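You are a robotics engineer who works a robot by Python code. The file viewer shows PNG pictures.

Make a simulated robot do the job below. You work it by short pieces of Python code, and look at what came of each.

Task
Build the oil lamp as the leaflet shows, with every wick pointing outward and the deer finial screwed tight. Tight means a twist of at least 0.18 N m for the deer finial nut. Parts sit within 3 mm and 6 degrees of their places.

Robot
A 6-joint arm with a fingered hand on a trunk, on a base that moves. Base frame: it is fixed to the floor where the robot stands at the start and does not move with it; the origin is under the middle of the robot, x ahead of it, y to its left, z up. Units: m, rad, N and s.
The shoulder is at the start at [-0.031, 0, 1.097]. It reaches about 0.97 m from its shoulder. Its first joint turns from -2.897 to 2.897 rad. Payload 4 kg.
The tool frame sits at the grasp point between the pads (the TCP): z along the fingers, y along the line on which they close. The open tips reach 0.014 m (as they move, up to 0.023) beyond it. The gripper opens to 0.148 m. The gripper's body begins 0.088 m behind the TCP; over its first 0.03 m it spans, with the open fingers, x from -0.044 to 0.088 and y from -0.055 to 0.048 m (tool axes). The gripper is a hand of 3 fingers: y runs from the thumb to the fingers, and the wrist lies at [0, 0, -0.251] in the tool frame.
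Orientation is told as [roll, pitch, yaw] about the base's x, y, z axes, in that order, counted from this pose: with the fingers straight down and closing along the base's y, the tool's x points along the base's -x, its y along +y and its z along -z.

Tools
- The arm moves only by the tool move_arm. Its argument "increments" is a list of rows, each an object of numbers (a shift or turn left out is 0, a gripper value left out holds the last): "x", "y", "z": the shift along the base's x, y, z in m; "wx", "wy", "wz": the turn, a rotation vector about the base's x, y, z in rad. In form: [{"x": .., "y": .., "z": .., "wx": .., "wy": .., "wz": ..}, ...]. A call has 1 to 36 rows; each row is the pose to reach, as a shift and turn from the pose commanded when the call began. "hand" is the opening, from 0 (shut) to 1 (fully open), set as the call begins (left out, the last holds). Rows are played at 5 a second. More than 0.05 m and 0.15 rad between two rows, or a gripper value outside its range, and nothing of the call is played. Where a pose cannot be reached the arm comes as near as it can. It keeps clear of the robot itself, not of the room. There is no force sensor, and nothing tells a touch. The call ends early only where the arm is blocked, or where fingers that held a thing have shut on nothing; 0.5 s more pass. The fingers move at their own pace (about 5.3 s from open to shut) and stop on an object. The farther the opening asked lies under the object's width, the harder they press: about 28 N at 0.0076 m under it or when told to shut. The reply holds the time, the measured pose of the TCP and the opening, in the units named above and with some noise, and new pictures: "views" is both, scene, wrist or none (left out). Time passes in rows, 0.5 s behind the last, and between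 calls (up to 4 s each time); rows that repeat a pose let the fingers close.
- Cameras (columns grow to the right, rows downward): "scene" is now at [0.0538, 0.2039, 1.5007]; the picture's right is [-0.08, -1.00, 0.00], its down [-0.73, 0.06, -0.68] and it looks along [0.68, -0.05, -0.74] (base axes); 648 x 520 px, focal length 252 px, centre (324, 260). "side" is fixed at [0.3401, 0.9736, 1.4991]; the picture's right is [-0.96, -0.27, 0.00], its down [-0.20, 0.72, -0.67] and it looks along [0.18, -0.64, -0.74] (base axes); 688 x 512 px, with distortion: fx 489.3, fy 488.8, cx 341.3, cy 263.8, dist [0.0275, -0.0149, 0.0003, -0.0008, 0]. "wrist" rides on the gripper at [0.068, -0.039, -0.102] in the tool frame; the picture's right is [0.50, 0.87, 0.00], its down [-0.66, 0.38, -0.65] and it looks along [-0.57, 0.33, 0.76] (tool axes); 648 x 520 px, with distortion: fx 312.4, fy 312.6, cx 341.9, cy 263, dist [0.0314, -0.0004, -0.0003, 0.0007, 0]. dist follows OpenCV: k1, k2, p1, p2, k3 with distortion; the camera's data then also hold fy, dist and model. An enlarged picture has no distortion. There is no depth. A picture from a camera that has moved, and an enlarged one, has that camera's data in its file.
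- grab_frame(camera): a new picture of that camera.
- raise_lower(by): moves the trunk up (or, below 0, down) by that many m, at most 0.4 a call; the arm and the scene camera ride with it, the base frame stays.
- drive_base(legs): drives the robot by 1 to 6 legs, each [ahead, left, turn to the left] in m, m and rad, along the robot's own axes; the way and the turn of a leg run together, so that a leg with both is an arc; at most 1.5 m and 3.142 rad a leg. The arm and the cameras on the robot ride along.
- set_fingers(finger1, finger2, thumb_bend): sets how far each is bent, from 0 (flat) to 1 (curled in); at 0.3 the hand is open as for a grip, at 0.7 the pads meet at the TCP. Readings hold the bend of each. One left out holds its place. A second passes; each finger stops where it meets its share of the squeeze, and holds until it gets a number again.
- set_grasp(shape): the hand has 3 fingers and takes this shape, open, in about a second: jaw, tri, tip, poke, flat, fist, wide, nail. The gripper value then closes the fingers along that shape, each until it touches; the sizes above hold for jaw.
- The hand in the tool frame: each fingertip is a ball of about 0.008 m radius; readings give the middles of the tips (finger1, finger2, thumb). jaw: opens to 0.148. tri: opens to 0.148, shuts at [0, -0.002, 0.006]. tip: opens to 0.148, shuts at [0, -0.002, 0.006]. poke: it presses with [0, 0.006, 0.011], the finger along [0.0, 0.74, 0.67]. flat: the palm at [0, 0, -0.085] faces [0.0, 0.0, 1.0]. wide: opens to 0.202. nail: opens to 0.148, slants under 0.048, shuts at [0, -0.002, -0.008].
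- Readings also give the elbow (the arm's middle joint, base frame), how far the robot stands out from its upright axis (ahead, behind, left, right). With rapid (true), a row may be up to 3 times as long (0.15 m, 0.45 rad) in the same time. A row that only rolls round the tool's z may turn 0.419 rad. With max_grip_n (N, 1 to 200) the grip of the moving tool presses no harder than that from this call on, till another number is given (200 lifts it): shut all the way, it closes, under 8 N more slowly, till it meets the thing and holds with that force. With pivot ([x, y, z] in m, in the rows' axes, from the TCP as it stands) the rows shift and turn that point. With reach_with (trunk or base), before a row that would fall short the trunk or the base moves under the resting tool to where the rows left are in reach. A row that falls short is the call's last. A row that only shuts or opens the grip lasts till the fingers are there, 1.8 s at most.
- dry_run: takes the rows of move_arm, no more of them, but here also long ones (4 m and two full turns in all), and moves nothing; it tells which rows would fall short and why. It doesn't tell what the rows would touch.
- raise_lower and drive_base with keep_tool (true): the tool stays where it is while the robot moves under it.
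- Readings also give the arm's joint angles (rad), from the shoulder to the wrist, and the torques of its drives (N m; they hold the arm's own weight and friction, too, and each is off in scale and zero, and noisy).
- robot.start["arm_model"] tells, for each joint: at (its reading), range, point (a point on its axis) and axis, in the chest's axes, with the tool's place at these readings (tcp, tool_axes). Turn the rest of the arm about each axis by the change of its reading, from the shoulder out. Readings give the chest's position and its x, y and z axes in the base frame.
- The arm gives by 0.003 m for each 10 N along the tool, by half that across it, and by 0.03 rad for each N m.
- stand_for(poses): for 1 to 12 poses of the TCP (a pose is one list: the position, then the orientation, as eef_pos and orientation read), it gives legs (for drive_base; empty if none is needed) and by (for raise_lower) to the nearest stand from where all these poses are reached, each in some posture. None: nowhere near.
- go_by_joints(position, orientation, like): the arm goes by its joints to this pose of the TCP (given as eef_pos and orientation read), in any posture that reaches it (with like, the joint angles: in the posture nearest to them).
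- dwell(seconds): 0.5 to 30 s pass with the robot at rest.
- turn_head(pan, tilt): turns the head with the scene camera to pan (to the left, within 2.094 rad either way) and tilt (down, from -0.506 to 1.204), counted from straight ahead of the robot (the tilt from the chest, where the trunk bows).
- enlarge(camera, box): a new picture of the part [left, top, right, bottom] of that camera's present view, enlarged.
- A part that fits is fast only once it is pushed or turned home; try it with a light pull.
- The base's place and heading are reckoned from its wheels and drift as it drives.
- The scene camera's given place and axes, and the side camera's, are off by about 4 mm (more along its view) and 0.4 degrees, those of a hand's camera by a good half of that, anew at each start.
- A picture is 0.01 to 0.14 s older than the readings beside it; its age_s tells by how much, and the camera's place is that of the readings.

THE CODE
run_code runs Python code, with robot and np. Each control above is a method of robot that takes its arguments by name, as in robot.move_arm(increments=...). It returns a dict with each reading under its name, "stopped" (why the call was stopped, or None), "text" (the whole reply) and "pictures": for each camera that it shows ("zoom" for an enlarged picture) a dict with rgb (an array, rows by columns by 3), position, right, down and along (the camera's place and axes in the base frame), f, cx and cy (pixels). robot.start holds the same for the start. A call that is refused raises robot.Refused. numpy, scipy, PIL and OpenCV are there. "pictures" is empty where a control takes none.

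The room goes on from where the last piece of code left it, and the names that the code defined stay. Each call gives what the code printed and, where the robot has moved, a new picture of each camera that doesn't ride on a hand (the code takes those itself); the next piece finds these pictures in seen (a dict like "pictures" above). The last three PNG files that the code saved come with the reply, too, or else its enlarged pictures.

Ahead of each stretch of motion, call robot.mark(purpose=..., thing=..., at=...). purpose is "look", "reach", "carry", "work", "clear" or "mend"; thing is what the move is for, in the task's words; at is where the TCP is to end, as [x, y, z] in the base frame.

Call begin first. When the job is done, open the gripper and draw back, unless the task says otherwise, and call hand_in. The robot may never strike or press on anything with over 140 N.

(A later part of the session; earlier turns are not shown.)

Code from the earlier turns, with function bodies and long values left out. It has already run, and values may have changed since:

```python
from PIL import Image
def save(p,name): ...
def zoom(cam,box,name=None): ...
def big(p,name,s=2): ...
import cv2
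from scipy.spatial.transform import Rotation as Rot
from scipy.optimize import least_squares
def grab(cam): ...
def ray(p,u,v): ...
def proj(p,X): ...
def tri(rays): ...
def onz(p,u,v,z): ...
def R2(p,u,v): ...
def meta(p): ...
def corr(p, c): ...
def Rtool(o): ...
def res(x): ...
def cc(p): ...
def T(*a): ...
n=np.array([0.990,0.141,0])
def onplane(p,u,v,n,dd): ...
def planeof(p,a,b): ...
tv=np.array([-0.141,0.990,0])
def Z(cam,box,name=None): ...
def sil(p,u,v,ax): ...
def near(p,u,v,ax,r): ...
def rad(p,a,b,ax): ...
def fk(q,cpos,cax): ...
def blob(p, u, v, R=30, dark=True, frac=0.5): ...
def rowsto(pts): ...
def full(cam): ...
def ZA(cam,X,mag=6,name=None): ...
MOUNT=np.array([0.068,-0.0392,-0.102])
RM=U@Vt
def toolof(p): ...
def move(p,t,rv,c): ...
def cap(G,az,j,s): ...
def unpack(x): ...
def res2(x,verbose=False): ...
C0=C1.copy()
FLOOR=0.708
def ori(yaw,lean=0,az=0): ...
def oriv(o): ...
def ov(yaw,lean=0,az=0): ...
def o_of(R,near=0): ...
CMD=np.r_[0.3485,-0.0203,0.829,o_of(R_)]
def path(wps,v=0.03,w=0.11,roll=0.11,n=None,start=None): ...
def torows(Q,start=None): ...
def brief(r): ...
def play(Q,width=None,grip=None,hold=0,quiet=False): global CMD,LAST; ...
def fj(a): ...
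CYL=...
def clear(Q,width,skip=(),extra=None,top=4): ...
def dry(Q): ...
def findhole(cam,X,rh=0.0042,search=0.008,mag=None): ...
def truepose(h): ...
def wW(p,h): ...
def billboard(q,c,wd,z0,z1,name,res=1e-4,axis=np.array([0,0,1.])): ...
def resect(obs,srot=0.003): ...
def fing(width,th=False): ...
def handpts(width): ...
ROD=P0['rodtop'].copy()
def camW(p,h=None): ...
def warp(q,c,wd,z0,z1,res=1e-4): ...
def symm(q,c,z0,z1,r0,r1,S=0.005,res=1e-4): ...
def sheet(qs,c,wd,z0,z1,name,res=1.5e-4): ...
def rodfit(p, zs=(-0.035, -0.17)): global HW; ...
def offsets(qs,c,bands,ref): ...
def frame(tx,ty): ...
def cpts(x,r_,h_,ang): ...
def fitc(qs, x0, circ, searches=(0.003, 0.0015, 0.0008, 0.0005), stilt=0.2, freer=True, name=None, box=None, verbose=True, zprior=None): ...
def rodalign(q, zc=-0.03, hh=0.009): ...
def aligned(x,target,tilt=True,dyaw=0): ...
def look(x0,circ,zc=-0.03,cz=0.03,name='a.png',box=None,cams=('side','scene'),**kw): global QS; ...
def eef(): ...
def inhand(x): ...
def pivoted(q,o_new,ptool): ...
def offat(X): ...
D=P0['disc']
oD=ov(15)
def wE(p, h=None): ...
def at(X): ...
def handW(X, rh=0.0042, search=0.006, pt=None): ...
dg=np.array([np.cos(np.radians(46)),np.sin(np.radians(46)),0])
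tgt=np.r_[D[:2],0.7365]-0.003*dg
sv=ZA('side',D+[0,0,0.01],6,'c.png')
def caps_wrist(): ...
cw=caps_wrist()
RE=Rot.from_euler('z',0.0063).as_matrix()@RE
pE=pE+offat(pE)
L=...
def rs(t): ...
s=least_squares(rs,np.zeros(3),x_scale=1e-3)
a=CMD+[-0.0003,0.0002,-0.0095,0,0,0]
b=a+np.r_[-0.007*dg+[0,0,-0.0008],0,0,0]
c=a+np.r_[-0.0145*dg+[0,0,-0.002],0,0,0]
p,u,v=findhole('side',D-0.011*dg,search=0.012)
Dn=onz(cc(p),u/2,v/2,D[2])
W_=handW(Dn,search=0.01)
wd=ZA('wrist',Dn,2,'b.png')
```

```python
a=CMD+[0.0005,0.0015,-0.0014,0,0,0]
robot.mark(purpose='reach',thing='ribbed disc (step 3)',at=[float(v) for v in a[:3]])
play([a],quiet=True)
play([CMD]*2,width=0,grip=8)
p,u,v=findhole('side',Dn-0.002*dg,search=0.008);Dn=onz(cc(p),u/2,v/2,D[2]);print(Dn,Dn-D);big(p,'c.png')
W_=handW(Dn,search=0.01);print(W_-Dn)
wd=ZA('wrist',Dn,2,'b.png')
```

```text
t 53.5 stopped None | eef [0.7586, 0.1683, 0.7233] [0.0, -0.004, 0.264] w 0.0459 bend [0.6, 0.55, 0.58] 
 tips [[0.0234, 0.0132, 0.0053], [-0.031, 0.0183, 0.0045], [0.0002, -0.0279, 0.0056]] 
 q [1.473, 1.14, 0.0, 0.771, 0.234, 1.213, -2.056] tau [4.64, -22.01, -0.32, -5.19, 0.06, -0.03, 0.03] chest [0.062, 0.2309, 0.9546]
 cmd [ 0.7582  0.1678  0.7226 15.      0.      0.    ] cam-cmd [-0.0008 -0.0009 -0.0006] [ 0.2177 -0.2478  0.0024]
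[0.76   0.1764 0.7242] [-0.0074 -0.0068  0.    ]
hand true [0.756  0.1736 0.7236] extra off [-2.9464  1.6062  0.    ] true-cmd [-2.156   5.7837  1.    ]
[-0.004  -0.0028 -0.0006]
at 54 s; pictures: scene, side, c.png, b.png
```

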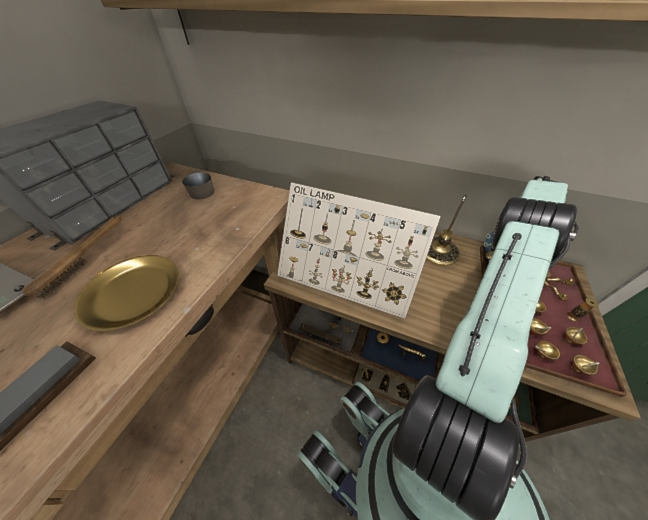

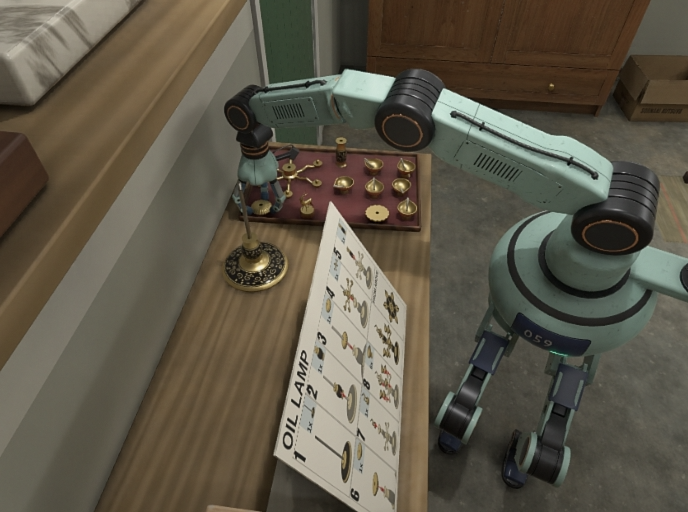

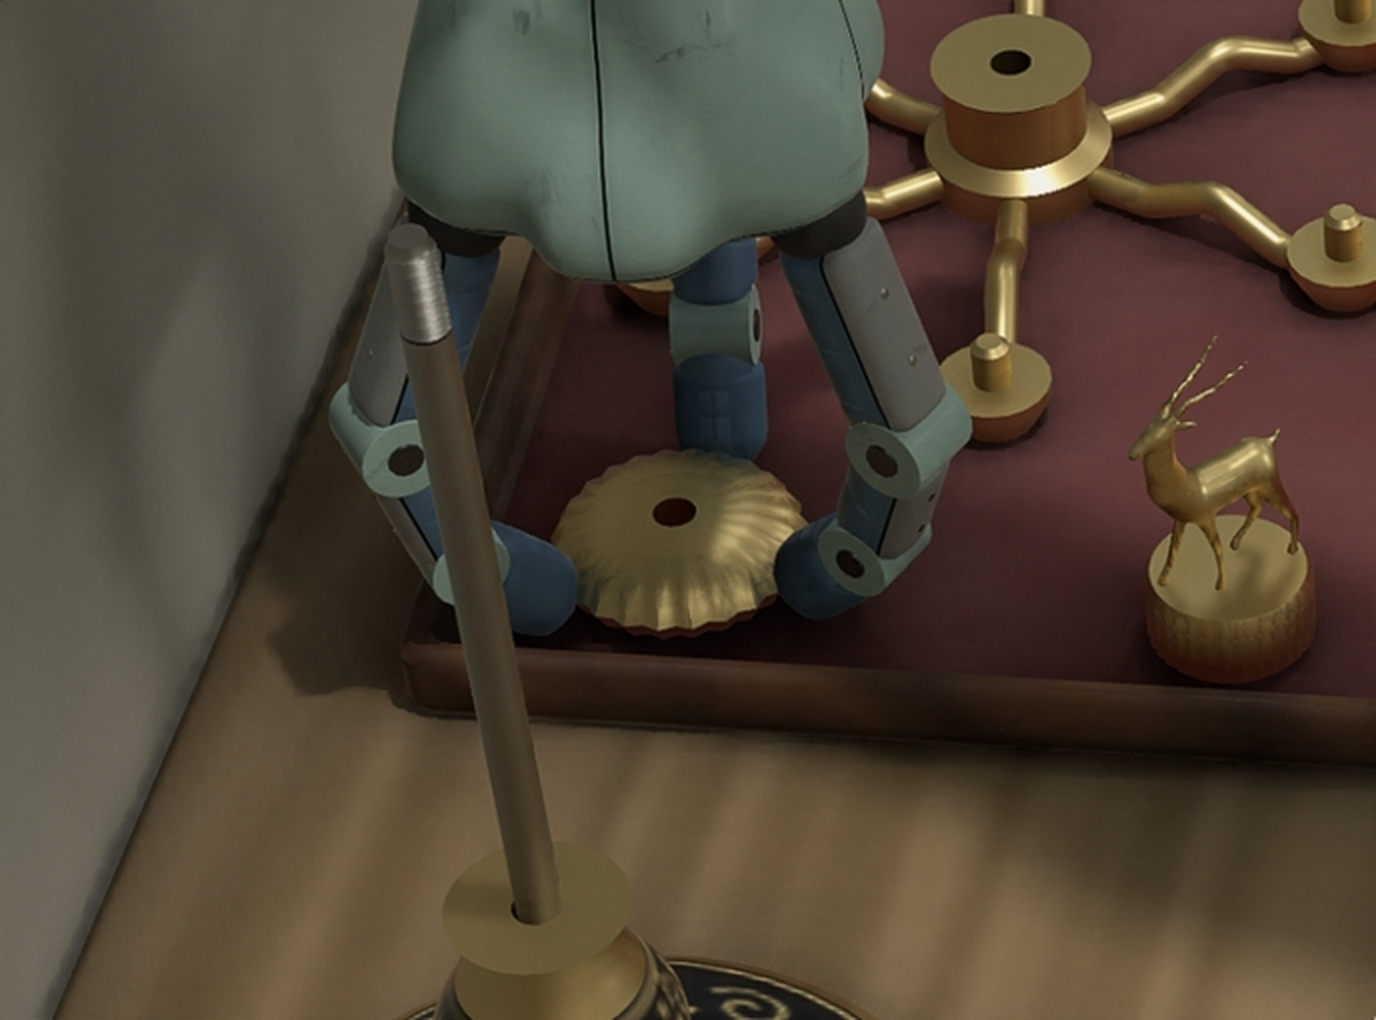

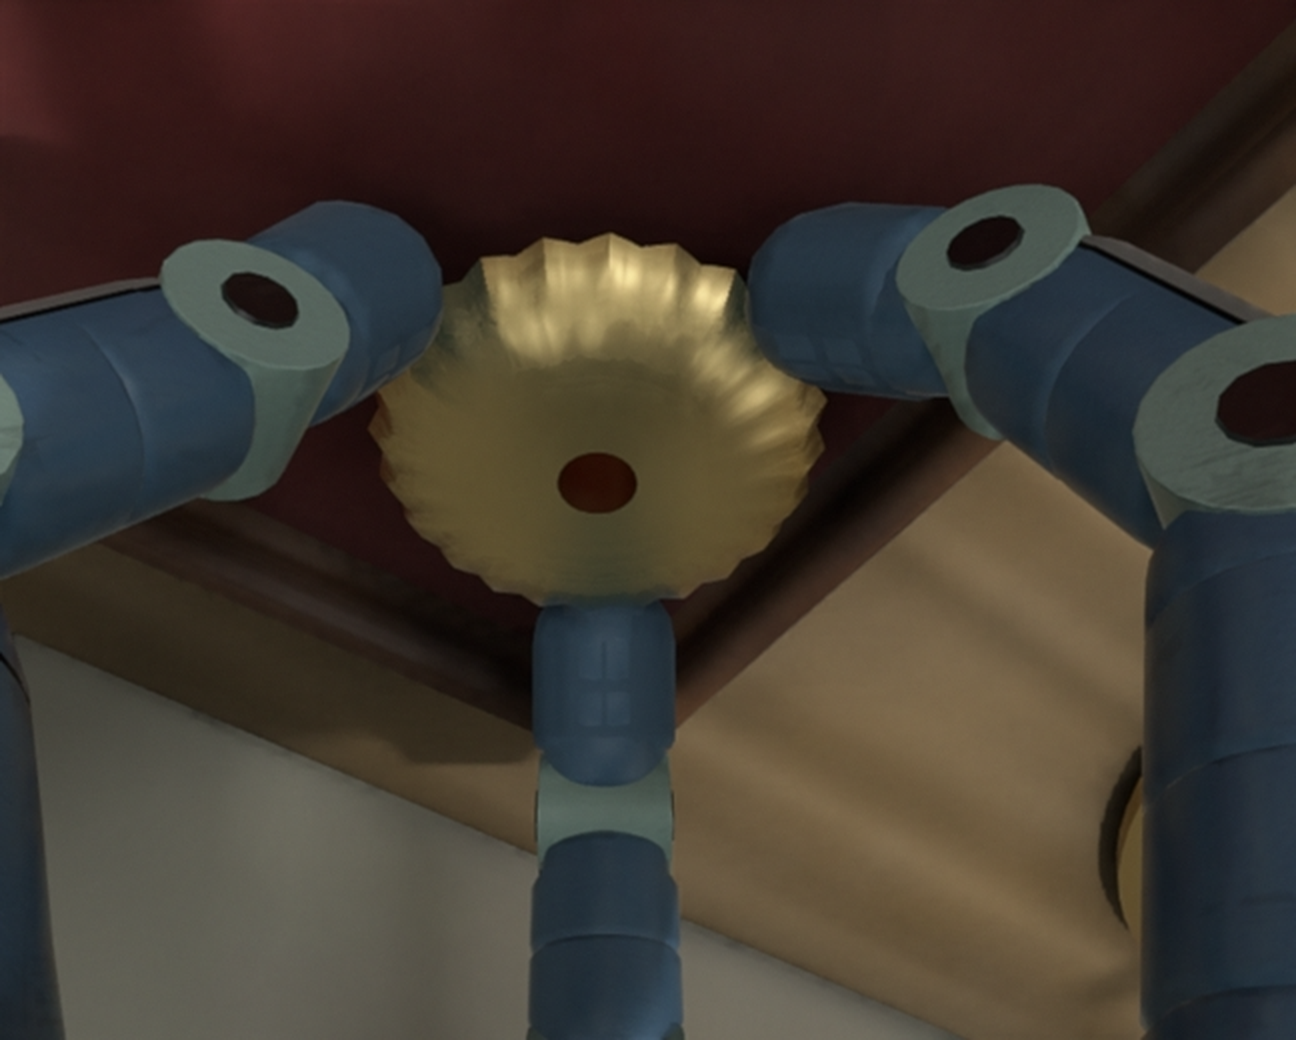

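```python
def armclear(Q):
    C=np.array(LAST['chest position']);zc=np.array(LAST['chest axes'][2]);best=(9,);bl=(9,)
    for i,q in enumerate(Q):
        Wp=q[:3]-0.251*oriv(q[3:])[:,2];d=Wp-C;rad_=d-(d@zc)*zc;rad_/=np.linalg.norm(rad_);S=C+0.03*rad_;d=Wp-S;L=np.linalg.norm(d)
        al=np.arccos(np.clip((L*L+0.348**2-0.3764**2)/(2*L*0.348),-1,1));e0=np.arctan2(d@zc,d@rad_);s=e0-al-0.11
        for u in np.linspace(0,0.35,15):
            X=Wp-u*(np.cos(s)*rad_+np.sin(s)*zc);r_=0.052+u*0.06;a=X@n;t=X@tv
            c=np.hypot(max(0.625-a,0),max(1.318-X[2],0))-r_;best=min(best,(round(c,4),i,round(u,2)))
            c=np.sqrt(max(0.30-t,0)**2+max(a-0.58,0)**2+max(X[2]-0.966,0)**2)-r_;bl=min(bl,(round(c,4),i,round(u,2)))
    print('forearm-shelf',best,'forearm-leaflet',bl,'last reach',round(L,3))
pE,RE=eef();botT=RE.T@(np.r_[Dn[:2],FLOOR]-W_);print(botT)
oH=ov(0);OFFR=np.array([-0.002,0.0038,0.001])
hov=np.r_[ROD+[0,0,0.006]-oriv(oH)@botT-OFFR,oH]
Q=path([CMD+[-0.003,-0.002,0.03,0,0,0],np.r_[0.728,0.205,0.89,ov(8)],np.r_[hov[:3]+[0,-0.05,0.012],oH],hov],v=0.03)
del CYL['disc']
clear(Q,0.046,extra=np.array([np.r_[botT[:2],botT[2]-0.025,0.026]]));armclear(Q);dry(Q)
robot.mark(purpose='carry',thing='ribbed disc onto the rod',at=[float(v) for v in hov[:3]])
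play(Q)
DISC=[(0.00425,0.0162,180),(0.0252,0.009,180)]
x=look(np.r_[ROD+[0,0,0.006],0,0],DISC,cz=0.01,zc=-0.04,stilt=0.03)
wd=ZA('wrist',ROD,1.5,'b.png')
```

```text
[-0.0046  0.0017  0.0156]
clear: [('rod', (0.0039, 'part', 14)), ('floor', (0.0046, 'part', 0)), ('p6', (0.0255, 'th', 0)), ('deer', (0.0268, 'f1', 1))] shelf (0.0445, 'wrist', 11) leaflet (0.1202, 'f1', 14) wall (0.0404, 'wrist', 0)
forearm-shelf (np.float64(0.0286), 11, np.float64(0.12)) forearm-leaflet (np.float64(0.1405), 0, np.float64(0.27)) last reach 0.672
dry: every row is in reach
STOPPED time_s: 54.6
eef_pos: [0.7483, 0.1735, 0.8024]
orientation: [-0.005, -0.003, 0.239]
gripper_width: 0.027
shape: jaw
bend: [0.65, 0.6, 0.63]
fingertips: [[0.0156, 0.0094, 0.0064], [-0.0228, 0.013, 0.0061], [0.0003, -0.0212, 0.0064]]
joint angles: [1.491, 1.014, 0.0, 0.803, 0.222, 1.309, -2.026]
joint torques: [4.53, -20.69, -0.27, -5.51, -0.11, -0.11, 0.04]
elbow: [0.4074, 0.2407, 1.1058]
joints allow a turn about the tool's z of: [4.887, -0.873]
trunk travel left (down, up): [-0.099, 0.218]
robot x, y, heading: [0.0733, 0.2889, 1.329]
stands out: [0.26, 0.317, 0.357, 0.73]
chest position: [0.0606, 0.2314, 0.9538]
chest axes: [[0.2331, 0.9481, -0.2164], [-0.9711, 0.2386, -0.0007], [0.051, 0.2103, 0.9763]]
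head pan, tilt: [-0.798, 0.827]
stopped in row 5: the held thing left the tool; the commanded pose is now the measured one
Traceback (most recent call last):
  File "code47", line 19, in <module>
    play(Q)
    ~~~~^^^
  File "code27", line 47, in play
    print('STOPPED',r['text']);p_,R_=toolof(full('wrist'));CMD=np.r_[p_,o_of(R_,Q[i:i+36][-1][3])];raise RuntimeError('stopped')
                                                                                                   ^^^^^^^^^^^^^^^^^^^^^^^^^^^^^
RuntimeError: stopped
at 55 s; pictures: scene, side
```

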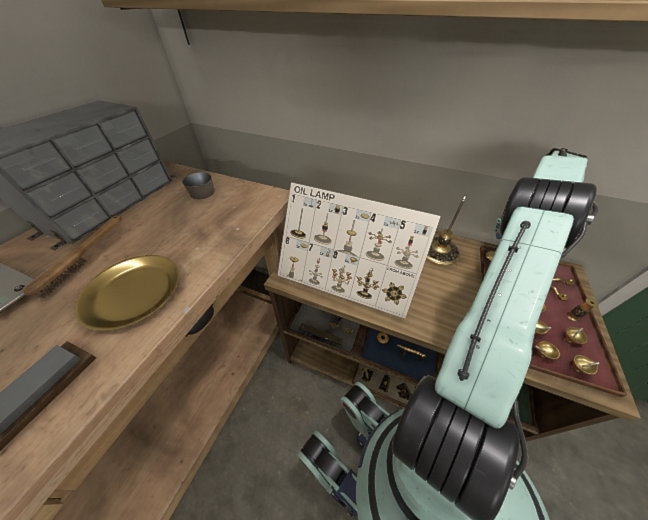

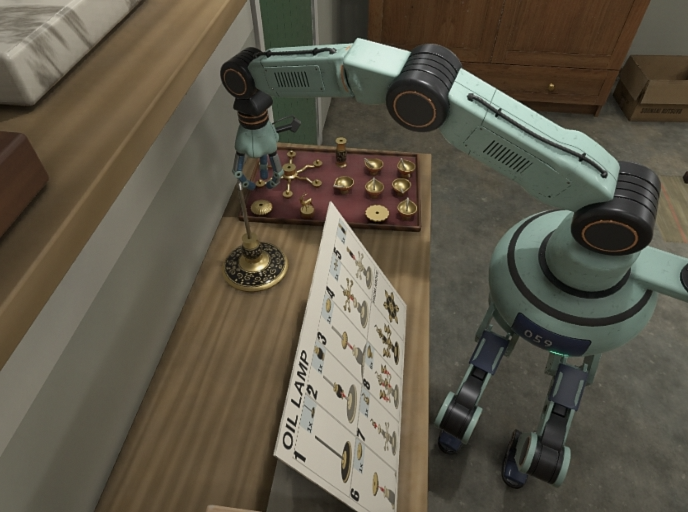

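```python
def getcmd():
    # commanded position from the dry run's rounded fingertips is too coarse; use the reading
    p_,R_=eef();return np.r_[p_,o_of(R_,CMD[3])]
CMD=getcmd();print(CMD)
p,u,v=findhole('side',Dn,search=0.012);D2=onz(cc(p),u/2,v/2,D[2]);print(D2,D2-Dn);sv=p
Image.fromarray(np.hstack([billboard(cc(sv),np.r_[D2[:2],FLOOR],0.035,-0.025,0.04,None,0.7e-4)])).save('a.png')
wd=ZA('wrist',D2,2,'b.png')
print(robot.dry_run(increments=[dict(x=0)])['text'])
print([eef()[0]+eef()[1]@np.array(t) for t in LAST['fingertips']])
```

```text
[ 0.7483  0.1735  0.8024 13.6933 -0.2348  0.2376]
[0.76   0.1765 0.7242] [-0.0001  0.0001  0.    ]
every row is in reach
fingertips at the last pose, as now bent (base frame): [[0.741, 0.175, 0.795], [0.76, 0.184, 0.795], [0.75, 0.165, 0.795]]
[array([0.7309, 0.1789, 0.7959]), array([0.7674, 0.1915, 0.7963]), array([0.7531, 0.1528, 0.7961])]
at 55 s; pictures: scene, side, a.png, b.png
```

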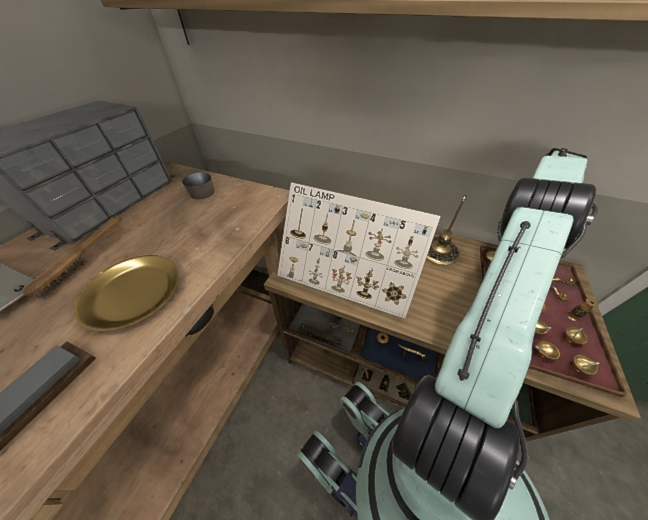

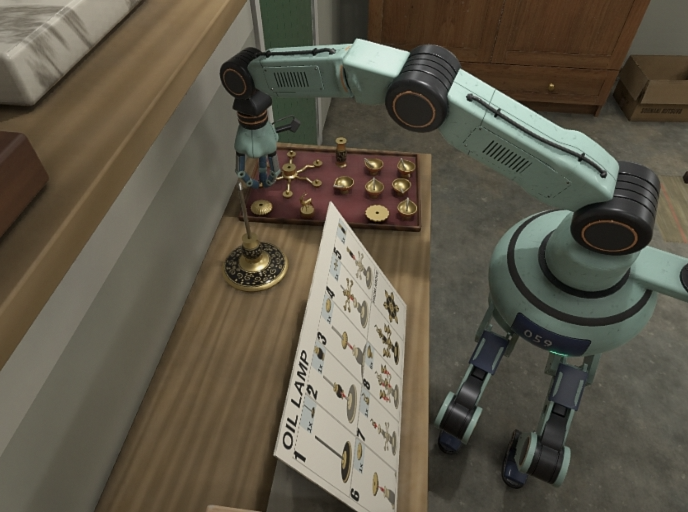

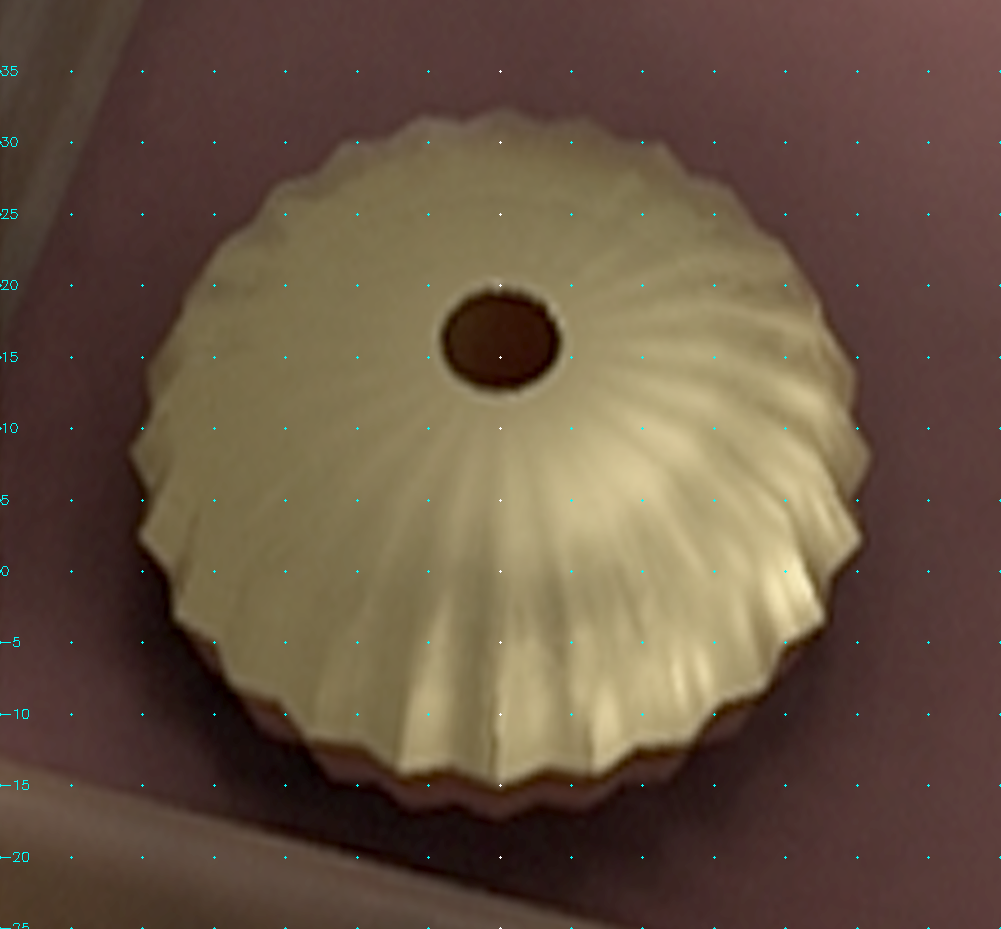

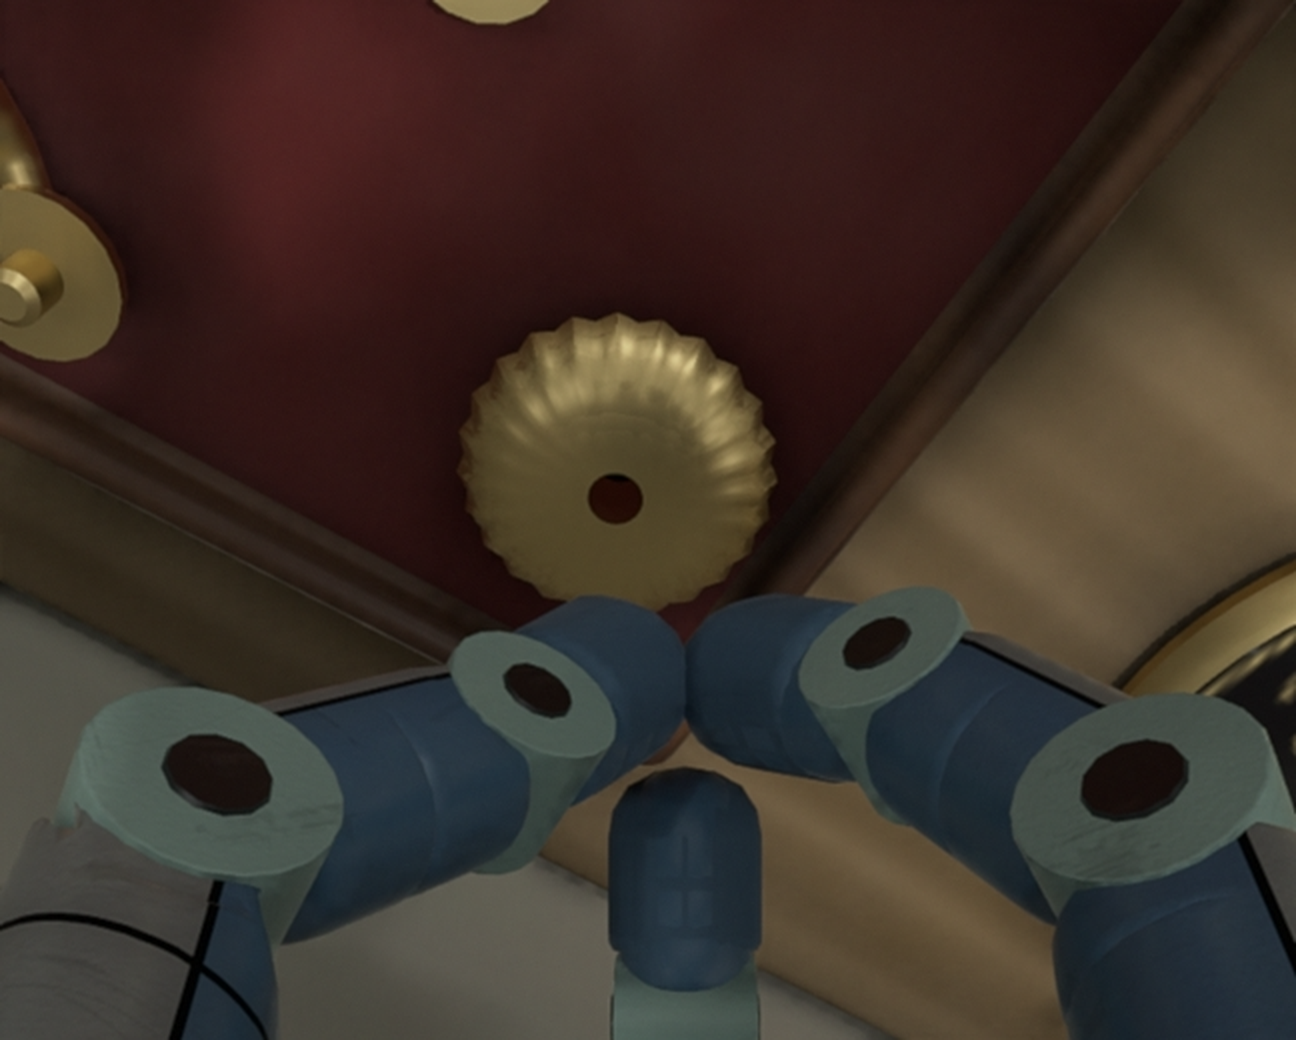

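```python
CMD=np.r_[0.7485,0.1735,0.8015,CMD[3:]]
OFFD=np.array([-0.0022,0.0052,0.001])
pre=np.r_[np.r_[D2[:2],0.738]-OFFD,oD]
robot.mark(purpose='mend',thing='ribbed disc (grip again, lower)',at=[float(pre[0]),float(pre[1]),0.721])
play(path([pre],n=10),width=0.058)
W_=handW(D2,search=0.01);print(W_-D2)
a=np.r_[CMD[:2]-(W_-D2)[:2],CMD[2]+0.7212-W_[2],oD]
play(path([a],v=0.006))
W_=handW(D2,search=0.01);print(W_-D2)
sv=ZA('side',D2+[0,0,0.01],6,'c.png')
```

```text
t 57.8 stopped None | eef [0.7631, 0.1694, 0.737] [-0.002, 0.001, 0.258] w 0.0564 bend [0.54, 0.54, 0.55] 
 tips [[0.0314, 0.0181, 0.006], [-0.0324, 0.0191, 0.0055], [0.0003, -0.0368, 0.0062]] 
 q [1.473, 1.148, 0.0, 0.71, 0.225, 1.267, -2.037] tau [4.77, -22.25, -0.32, -5.83, -0.06, -0.02, 0.1] chest [0.0606, 0.2316, 0.9544]
 cmd [ 0.7622  0.1713  0.737  15.     -0.      0.    ] cam-cmd [ 0.     -0.0013 -0.0006] [-0.2276 -0.0571  0.1389]
hand true [0.7602 0.1757 0.7373] extra off [-3.2785  2.5828  0.    ] true-cmd [-1.9981  4.4189  0.3   ]
[ 0.0002 -0.0008  0.0131]
t 58.9 stopped None | eef [0.7624, 0.1716, 0.7213] [-0.002, -0.001, 0.258] w 0.0568 bend [0.54, 0.54, 0.55] 
 tips [[0.0314, 0.0181, 0.006], [-0.0324, 0.0191, 0.0055], [0.0003, -0.0368, 0.0062]] 
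 q [1.466, 1.166, 0.0, 0.721, 0.229, 1.239, -2.037] tau [4.31, -20.06, -0.33, -4.86, -0.04, -0.04, 0.1] chest [0.0604, 0.2316, 0.9545]
 cmd [ 0.762   0.1721  0.7209 15.     -0.      0.    ] cam-cmd [ 0.0005 -0.0006  0.0006] [-0.3297 -0.0363  0.1729]
hand true [0.7608 0.1775 0.7216] extra off [-1.9291  2.1463  0.    ] true-cmd [-1.1607  5.3968  0.7   ]
[ 0.0008  0.001  -0.0026]
at 59 s; pictures: scene, side, c.png
```

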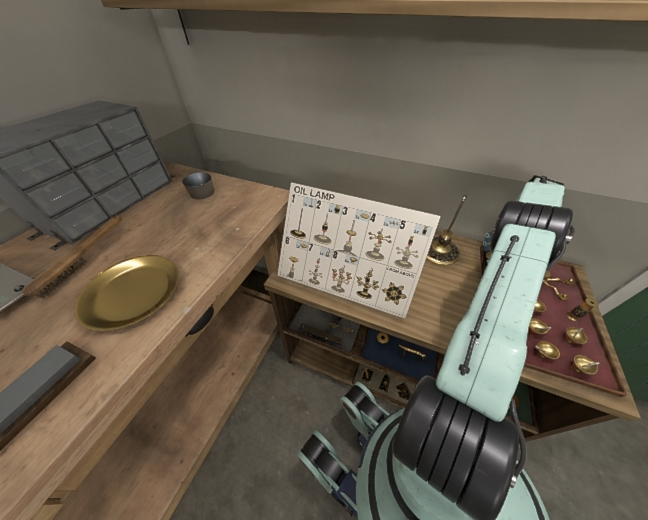

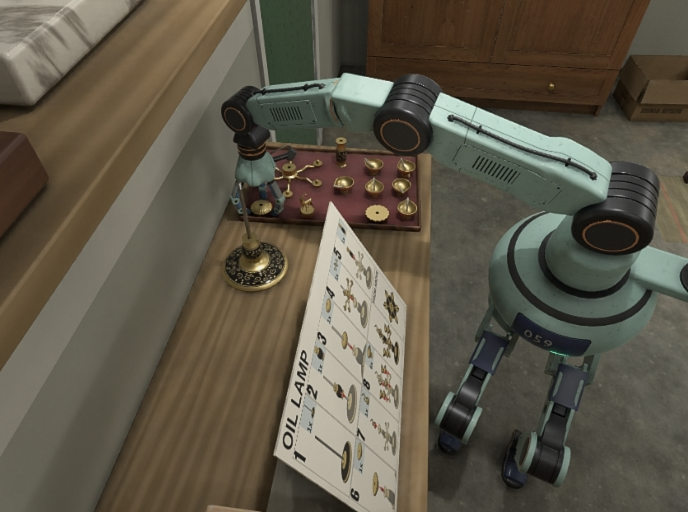

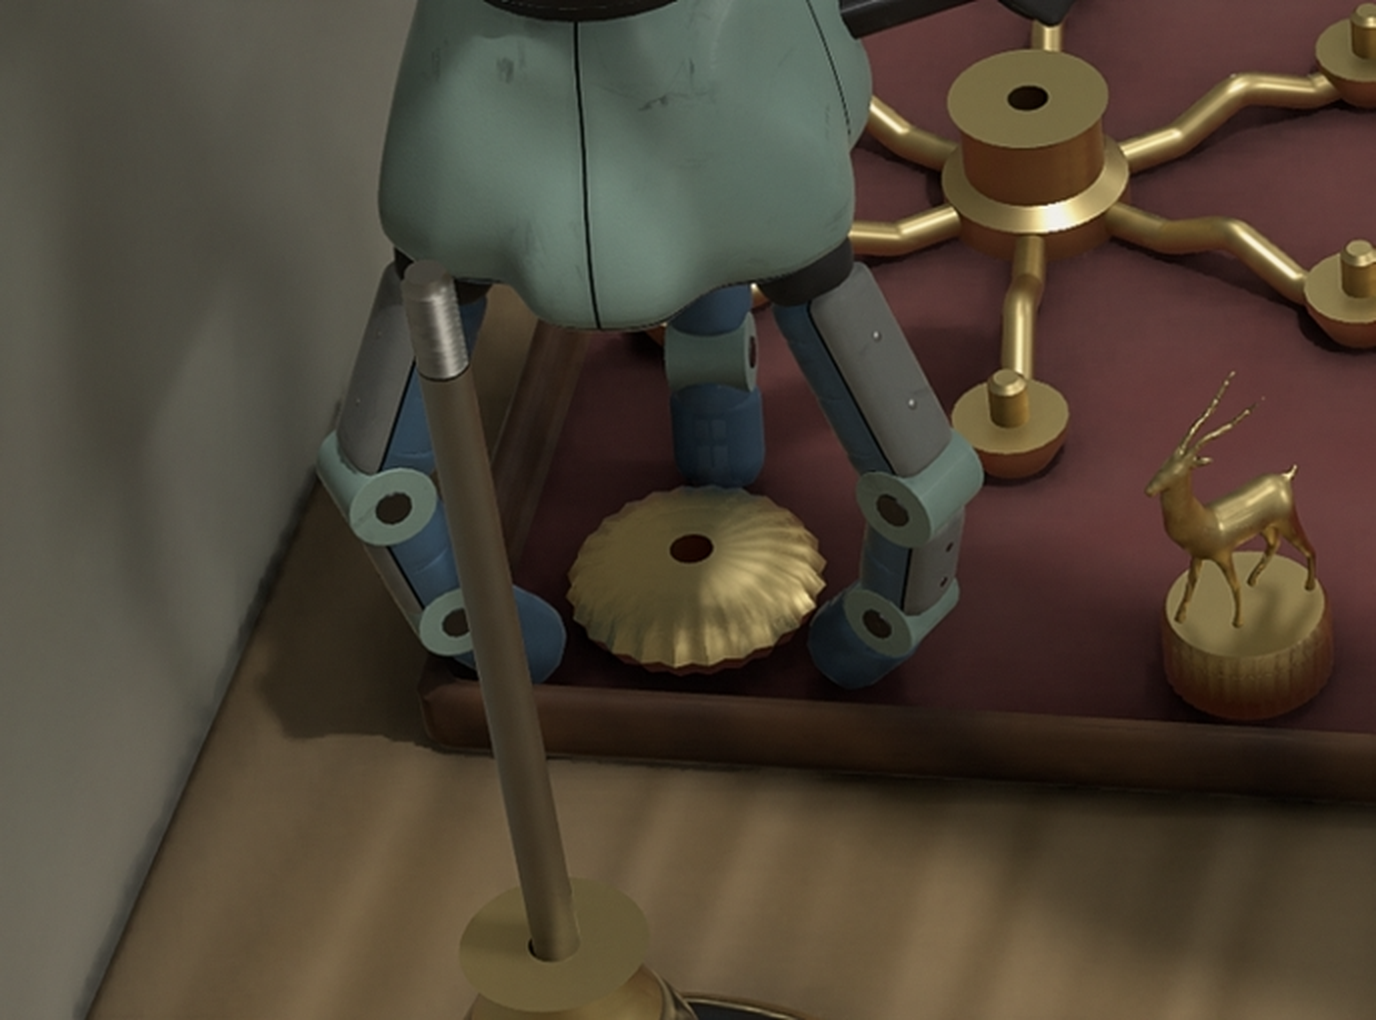

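```python
play([CMD]*3,width=0,grip=14)
def tipcircle():
    t=np.array(LAST['fingertips']);s=least_squares(lambda x:np.hypot(t[:,0]-x[0],t[:,1]-x[1])-x[2],[0,0,0.03]).x;print('tip circle',s,'z',t[:,2]);return s
tipcircle()
p,u,v=findhole('side',D2,search=0.008);print(onz(cc(p),u/2,v/2,D[2])-D2);big(p,'c.png')
W_=handW(D2,search=0.01);print(W_-D2)
wd=ZA('wrist',D2,2.5,'b.png')
```

```text
t 60.5 stopped None | eef [0.7627, 0.1715, 0.7208] [-0.003, 0.001, 0.259] w 0.0458 bend [0.58, 0.58, 0.58] 
 tips [[0.0262, 0.0149, 0.005], [-0.0279, 0.0147, 0.0052], [0.0, -0.0289, 0.0049]] 
 q [1.466, 1.166, 0.0, 0.719, 0.227, 1.239, -2.037] tau [4.46, -20.43, -0.28, -4.66, -0.03, 0.14, 0.06] chest [0.0605, 0.2316, 0.9544]
 cmd [ 0.762   0.1721  0.7209 15.     -0.      0.    ] cam-cmd [ 0.0007 -0.0007  0.0001] [-0.3229 -0.0241  0.2393]
tip circle [-0.0008  0.0013  0.0302] z [0.005  0.0052 0.0049]
[-0.0002  0.0014  0.    ]
hand true [0.7613 0.176  0.7211] extra off [-1.7642  0.7725  0.    ] true-cmd [-0.6951  3.9249  0.2   ]
[ 0.0013 -0.0005 -0.0031]
at 61 s; pictures: scene, side, c.png, b.png
```

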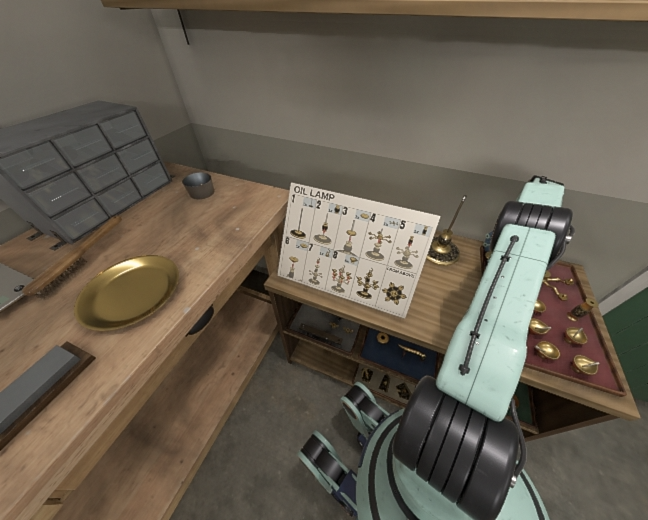

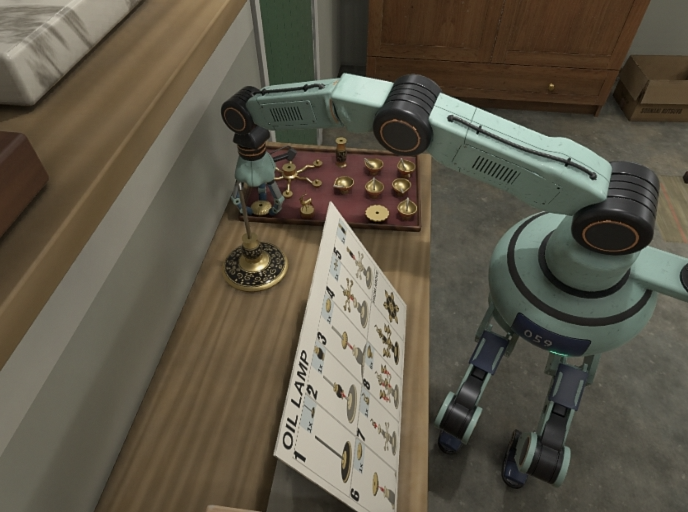

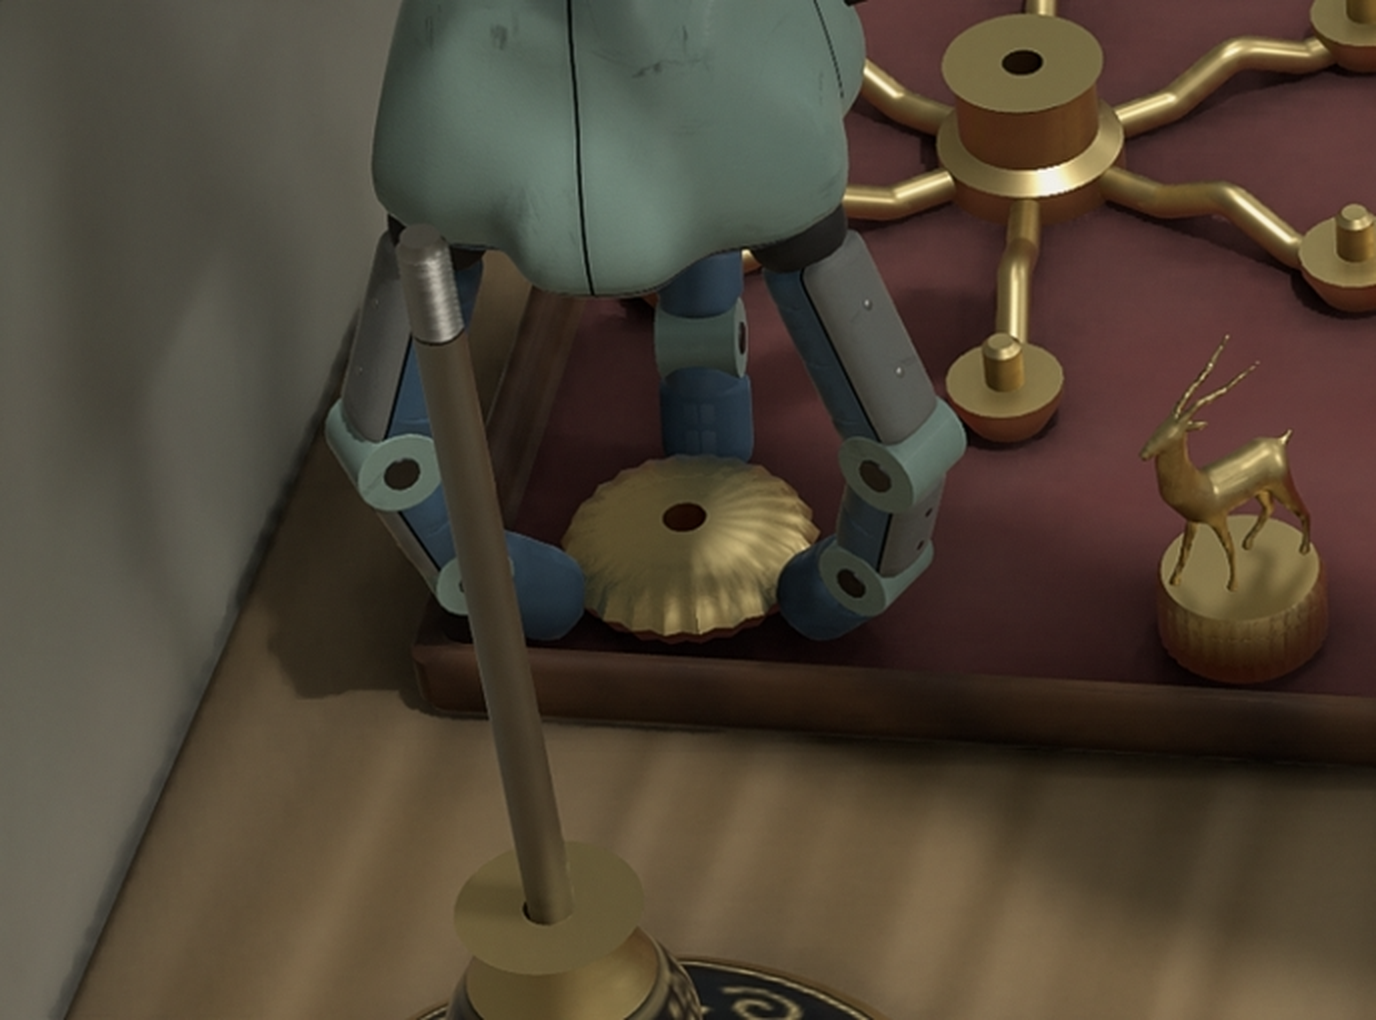

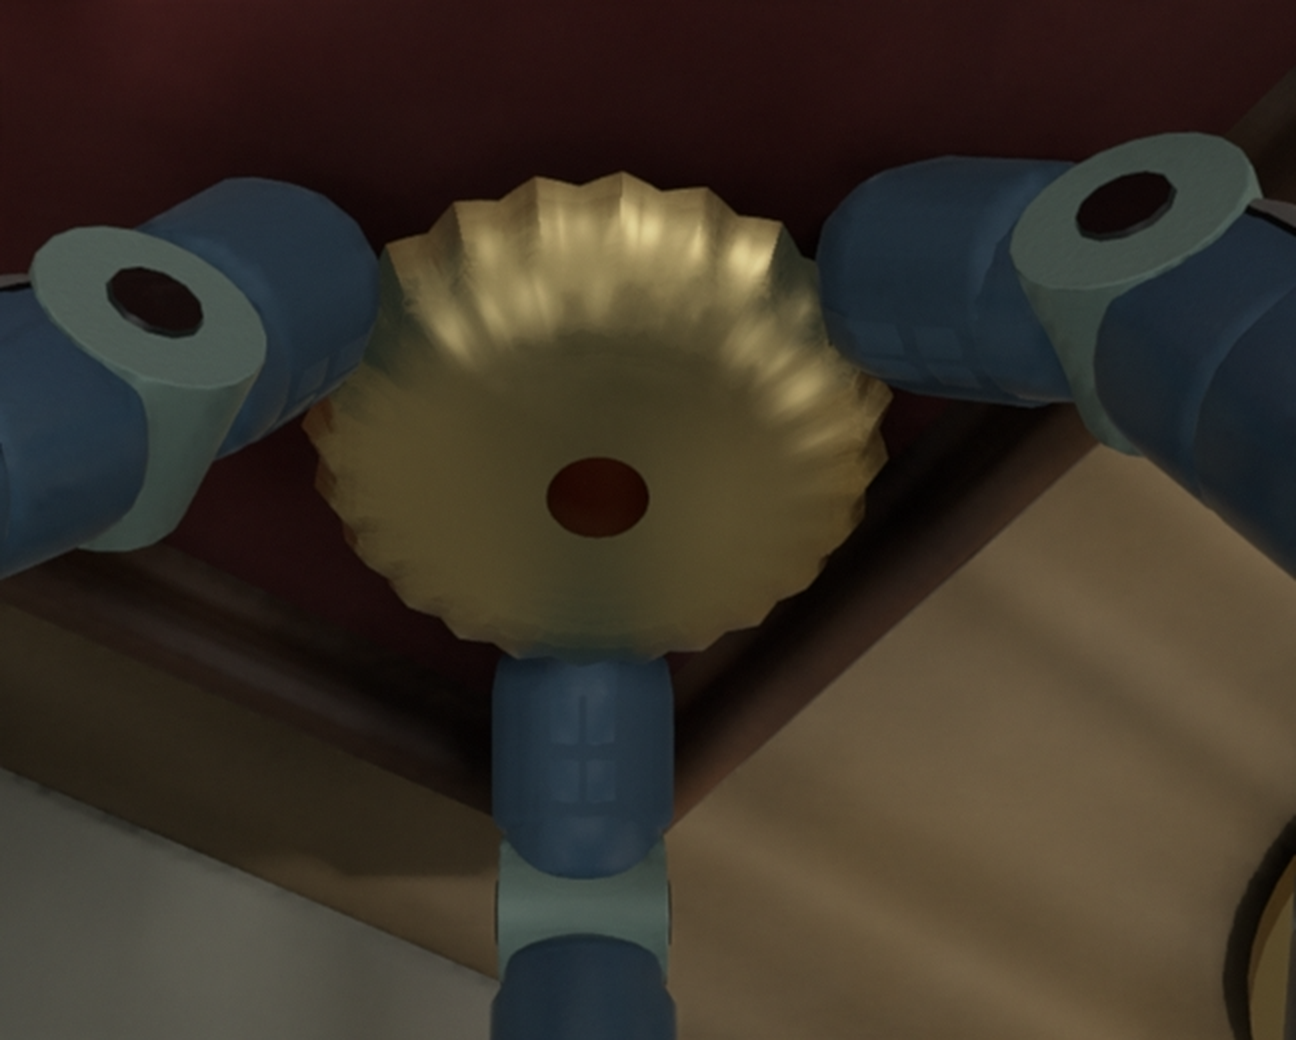

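```python
def wbox(): return Z('wrist',[212,120,472,328])
def holepx(guess,R=130):
    p=wbox();b=blob(p,*guess,R);return np.array(blob(p,*b,R)),p
p=wbox();g=proj(wE(p,W_-eef()[0]-offat(eef()[0])),D2)[0]*2;h0,p=holepx(g);print(h0)
pE,RE=eef();botT=RE.T@(np.r_[D2[:2],FLOOR]-W_);print(botT)
hov=np.r_[ROD+[0,0,0.006]-oriv(oH)@botT-OFFR,oH]
robot.mark(purpose='carry',thing='ribbed disc onto the rod',at=[float(v) for v in hov[:3]])
play(path([CMD+[-0.001,-0.001,0.013,0,0,0]],n=5));tipcircle()
h1,p=holepx(h0);print(h1-h0);big(p,'b.png')
```

```text
[664.6462 651.32  ]
[0.0011 0.0009 0.0131]
t 61.9 stopped None | eef [0.76, 0.1712, 0.7329] [-0.001, 0.001, 0.259] w 0.0385 bend [0.61, 0.61, 0.62] 
 tips [[0.0237, 0.0105, 0.0029], [-0.0246, 0.0098, 0.0042], [0.0002, -0.0169, 0.0017]] 
 q [1.471, 1.141, 0.0, 0.737, 0.227, 1.248, -2.04] tau [5.28, -21.9, -0.37, -5.25, -0.22, -0.03, 0.09] chest [0.0605, 0.2317, 0.9544]
 cmd [ 0.761   0.1711  0.7339 15.     -0.      0.    ] cam-cmd [-0.0006 -0.0008 -0.0021] [-0.2273  0.0924  0.1319]
tip circle [-0.0004  0.0074  0.0243] z [0.0029 0.0042 0.0017]
[ 1.217  -9.8397]
at 62 s; pictures: scene, side, b.png
```

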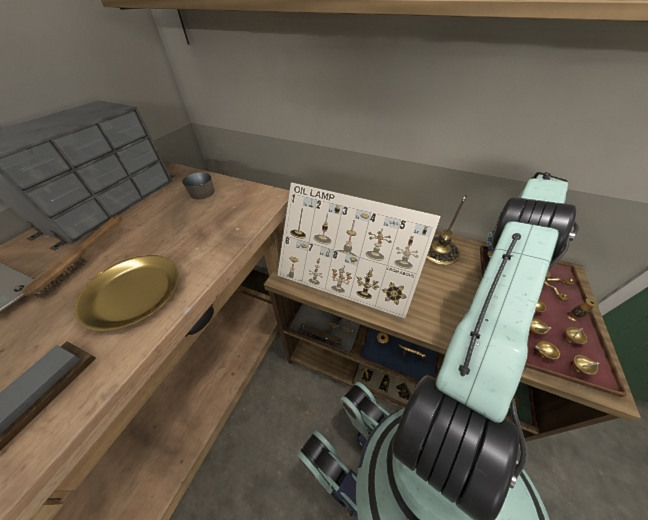

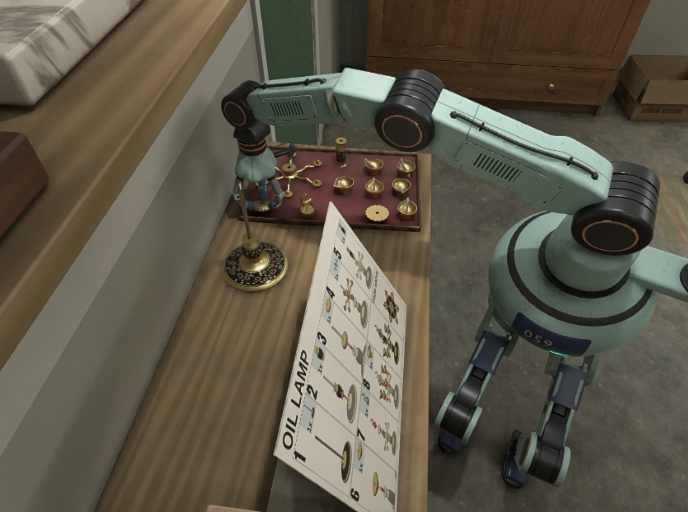

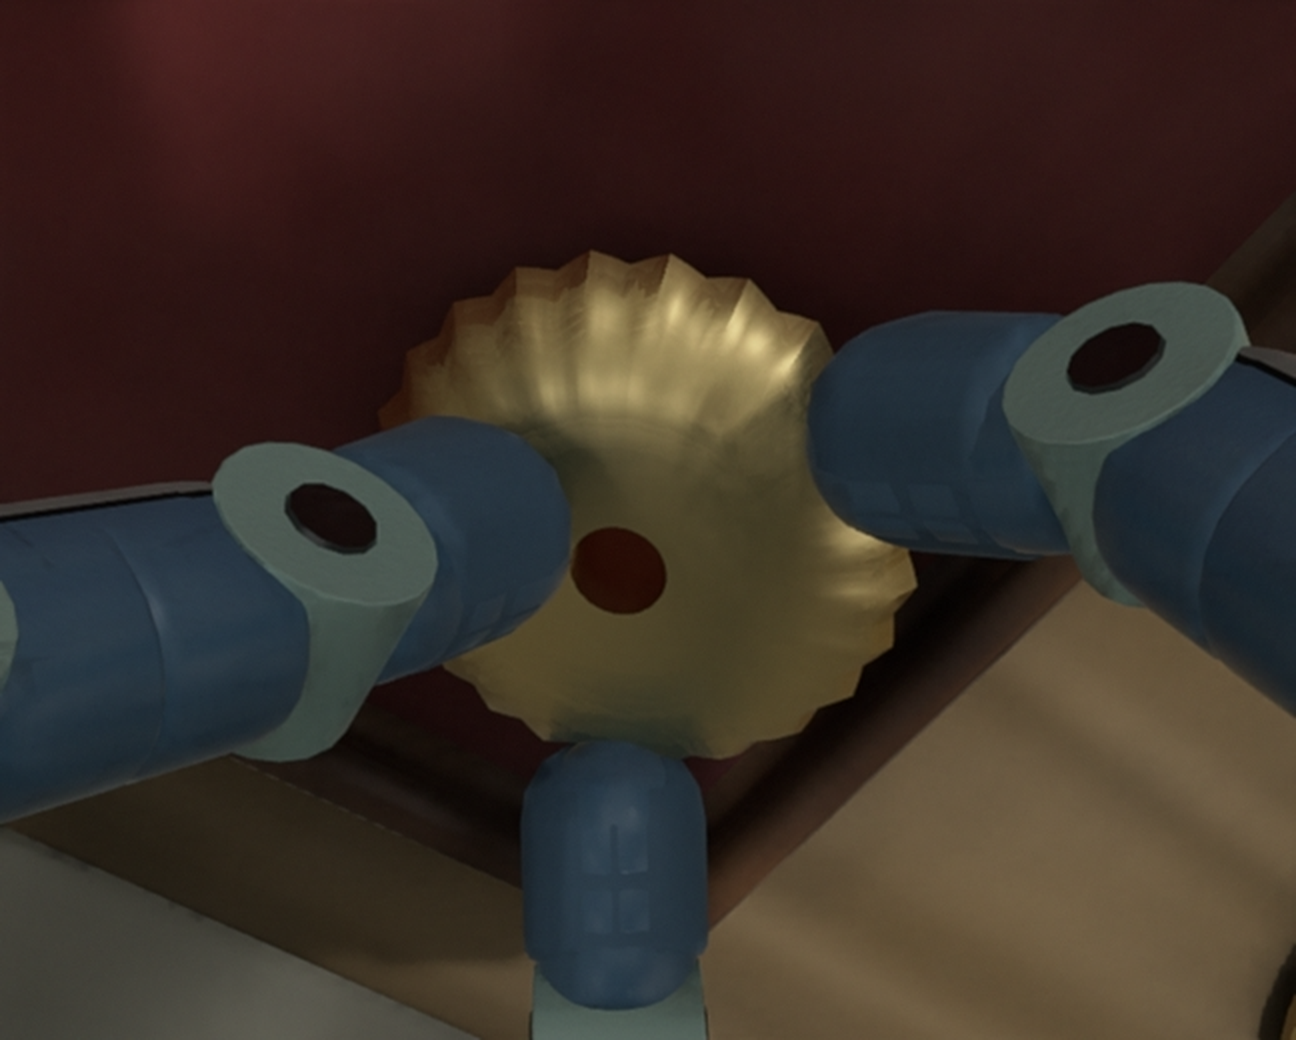

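```python
sv=ZA('side',D2+[0,0,0.01],6,'c.png')
print(robot.dry_run(increments=[dict(x=0)])['text'])
```

```text
every row is in reach
fingertips at the last pose, as now bent (base frame): [[0.735, 0.174, 0.73], [0.782, 0.187, 0.73], [0.765, 0.155, 0.732]]
at 62 s; pictures: scene, side, c.png
```

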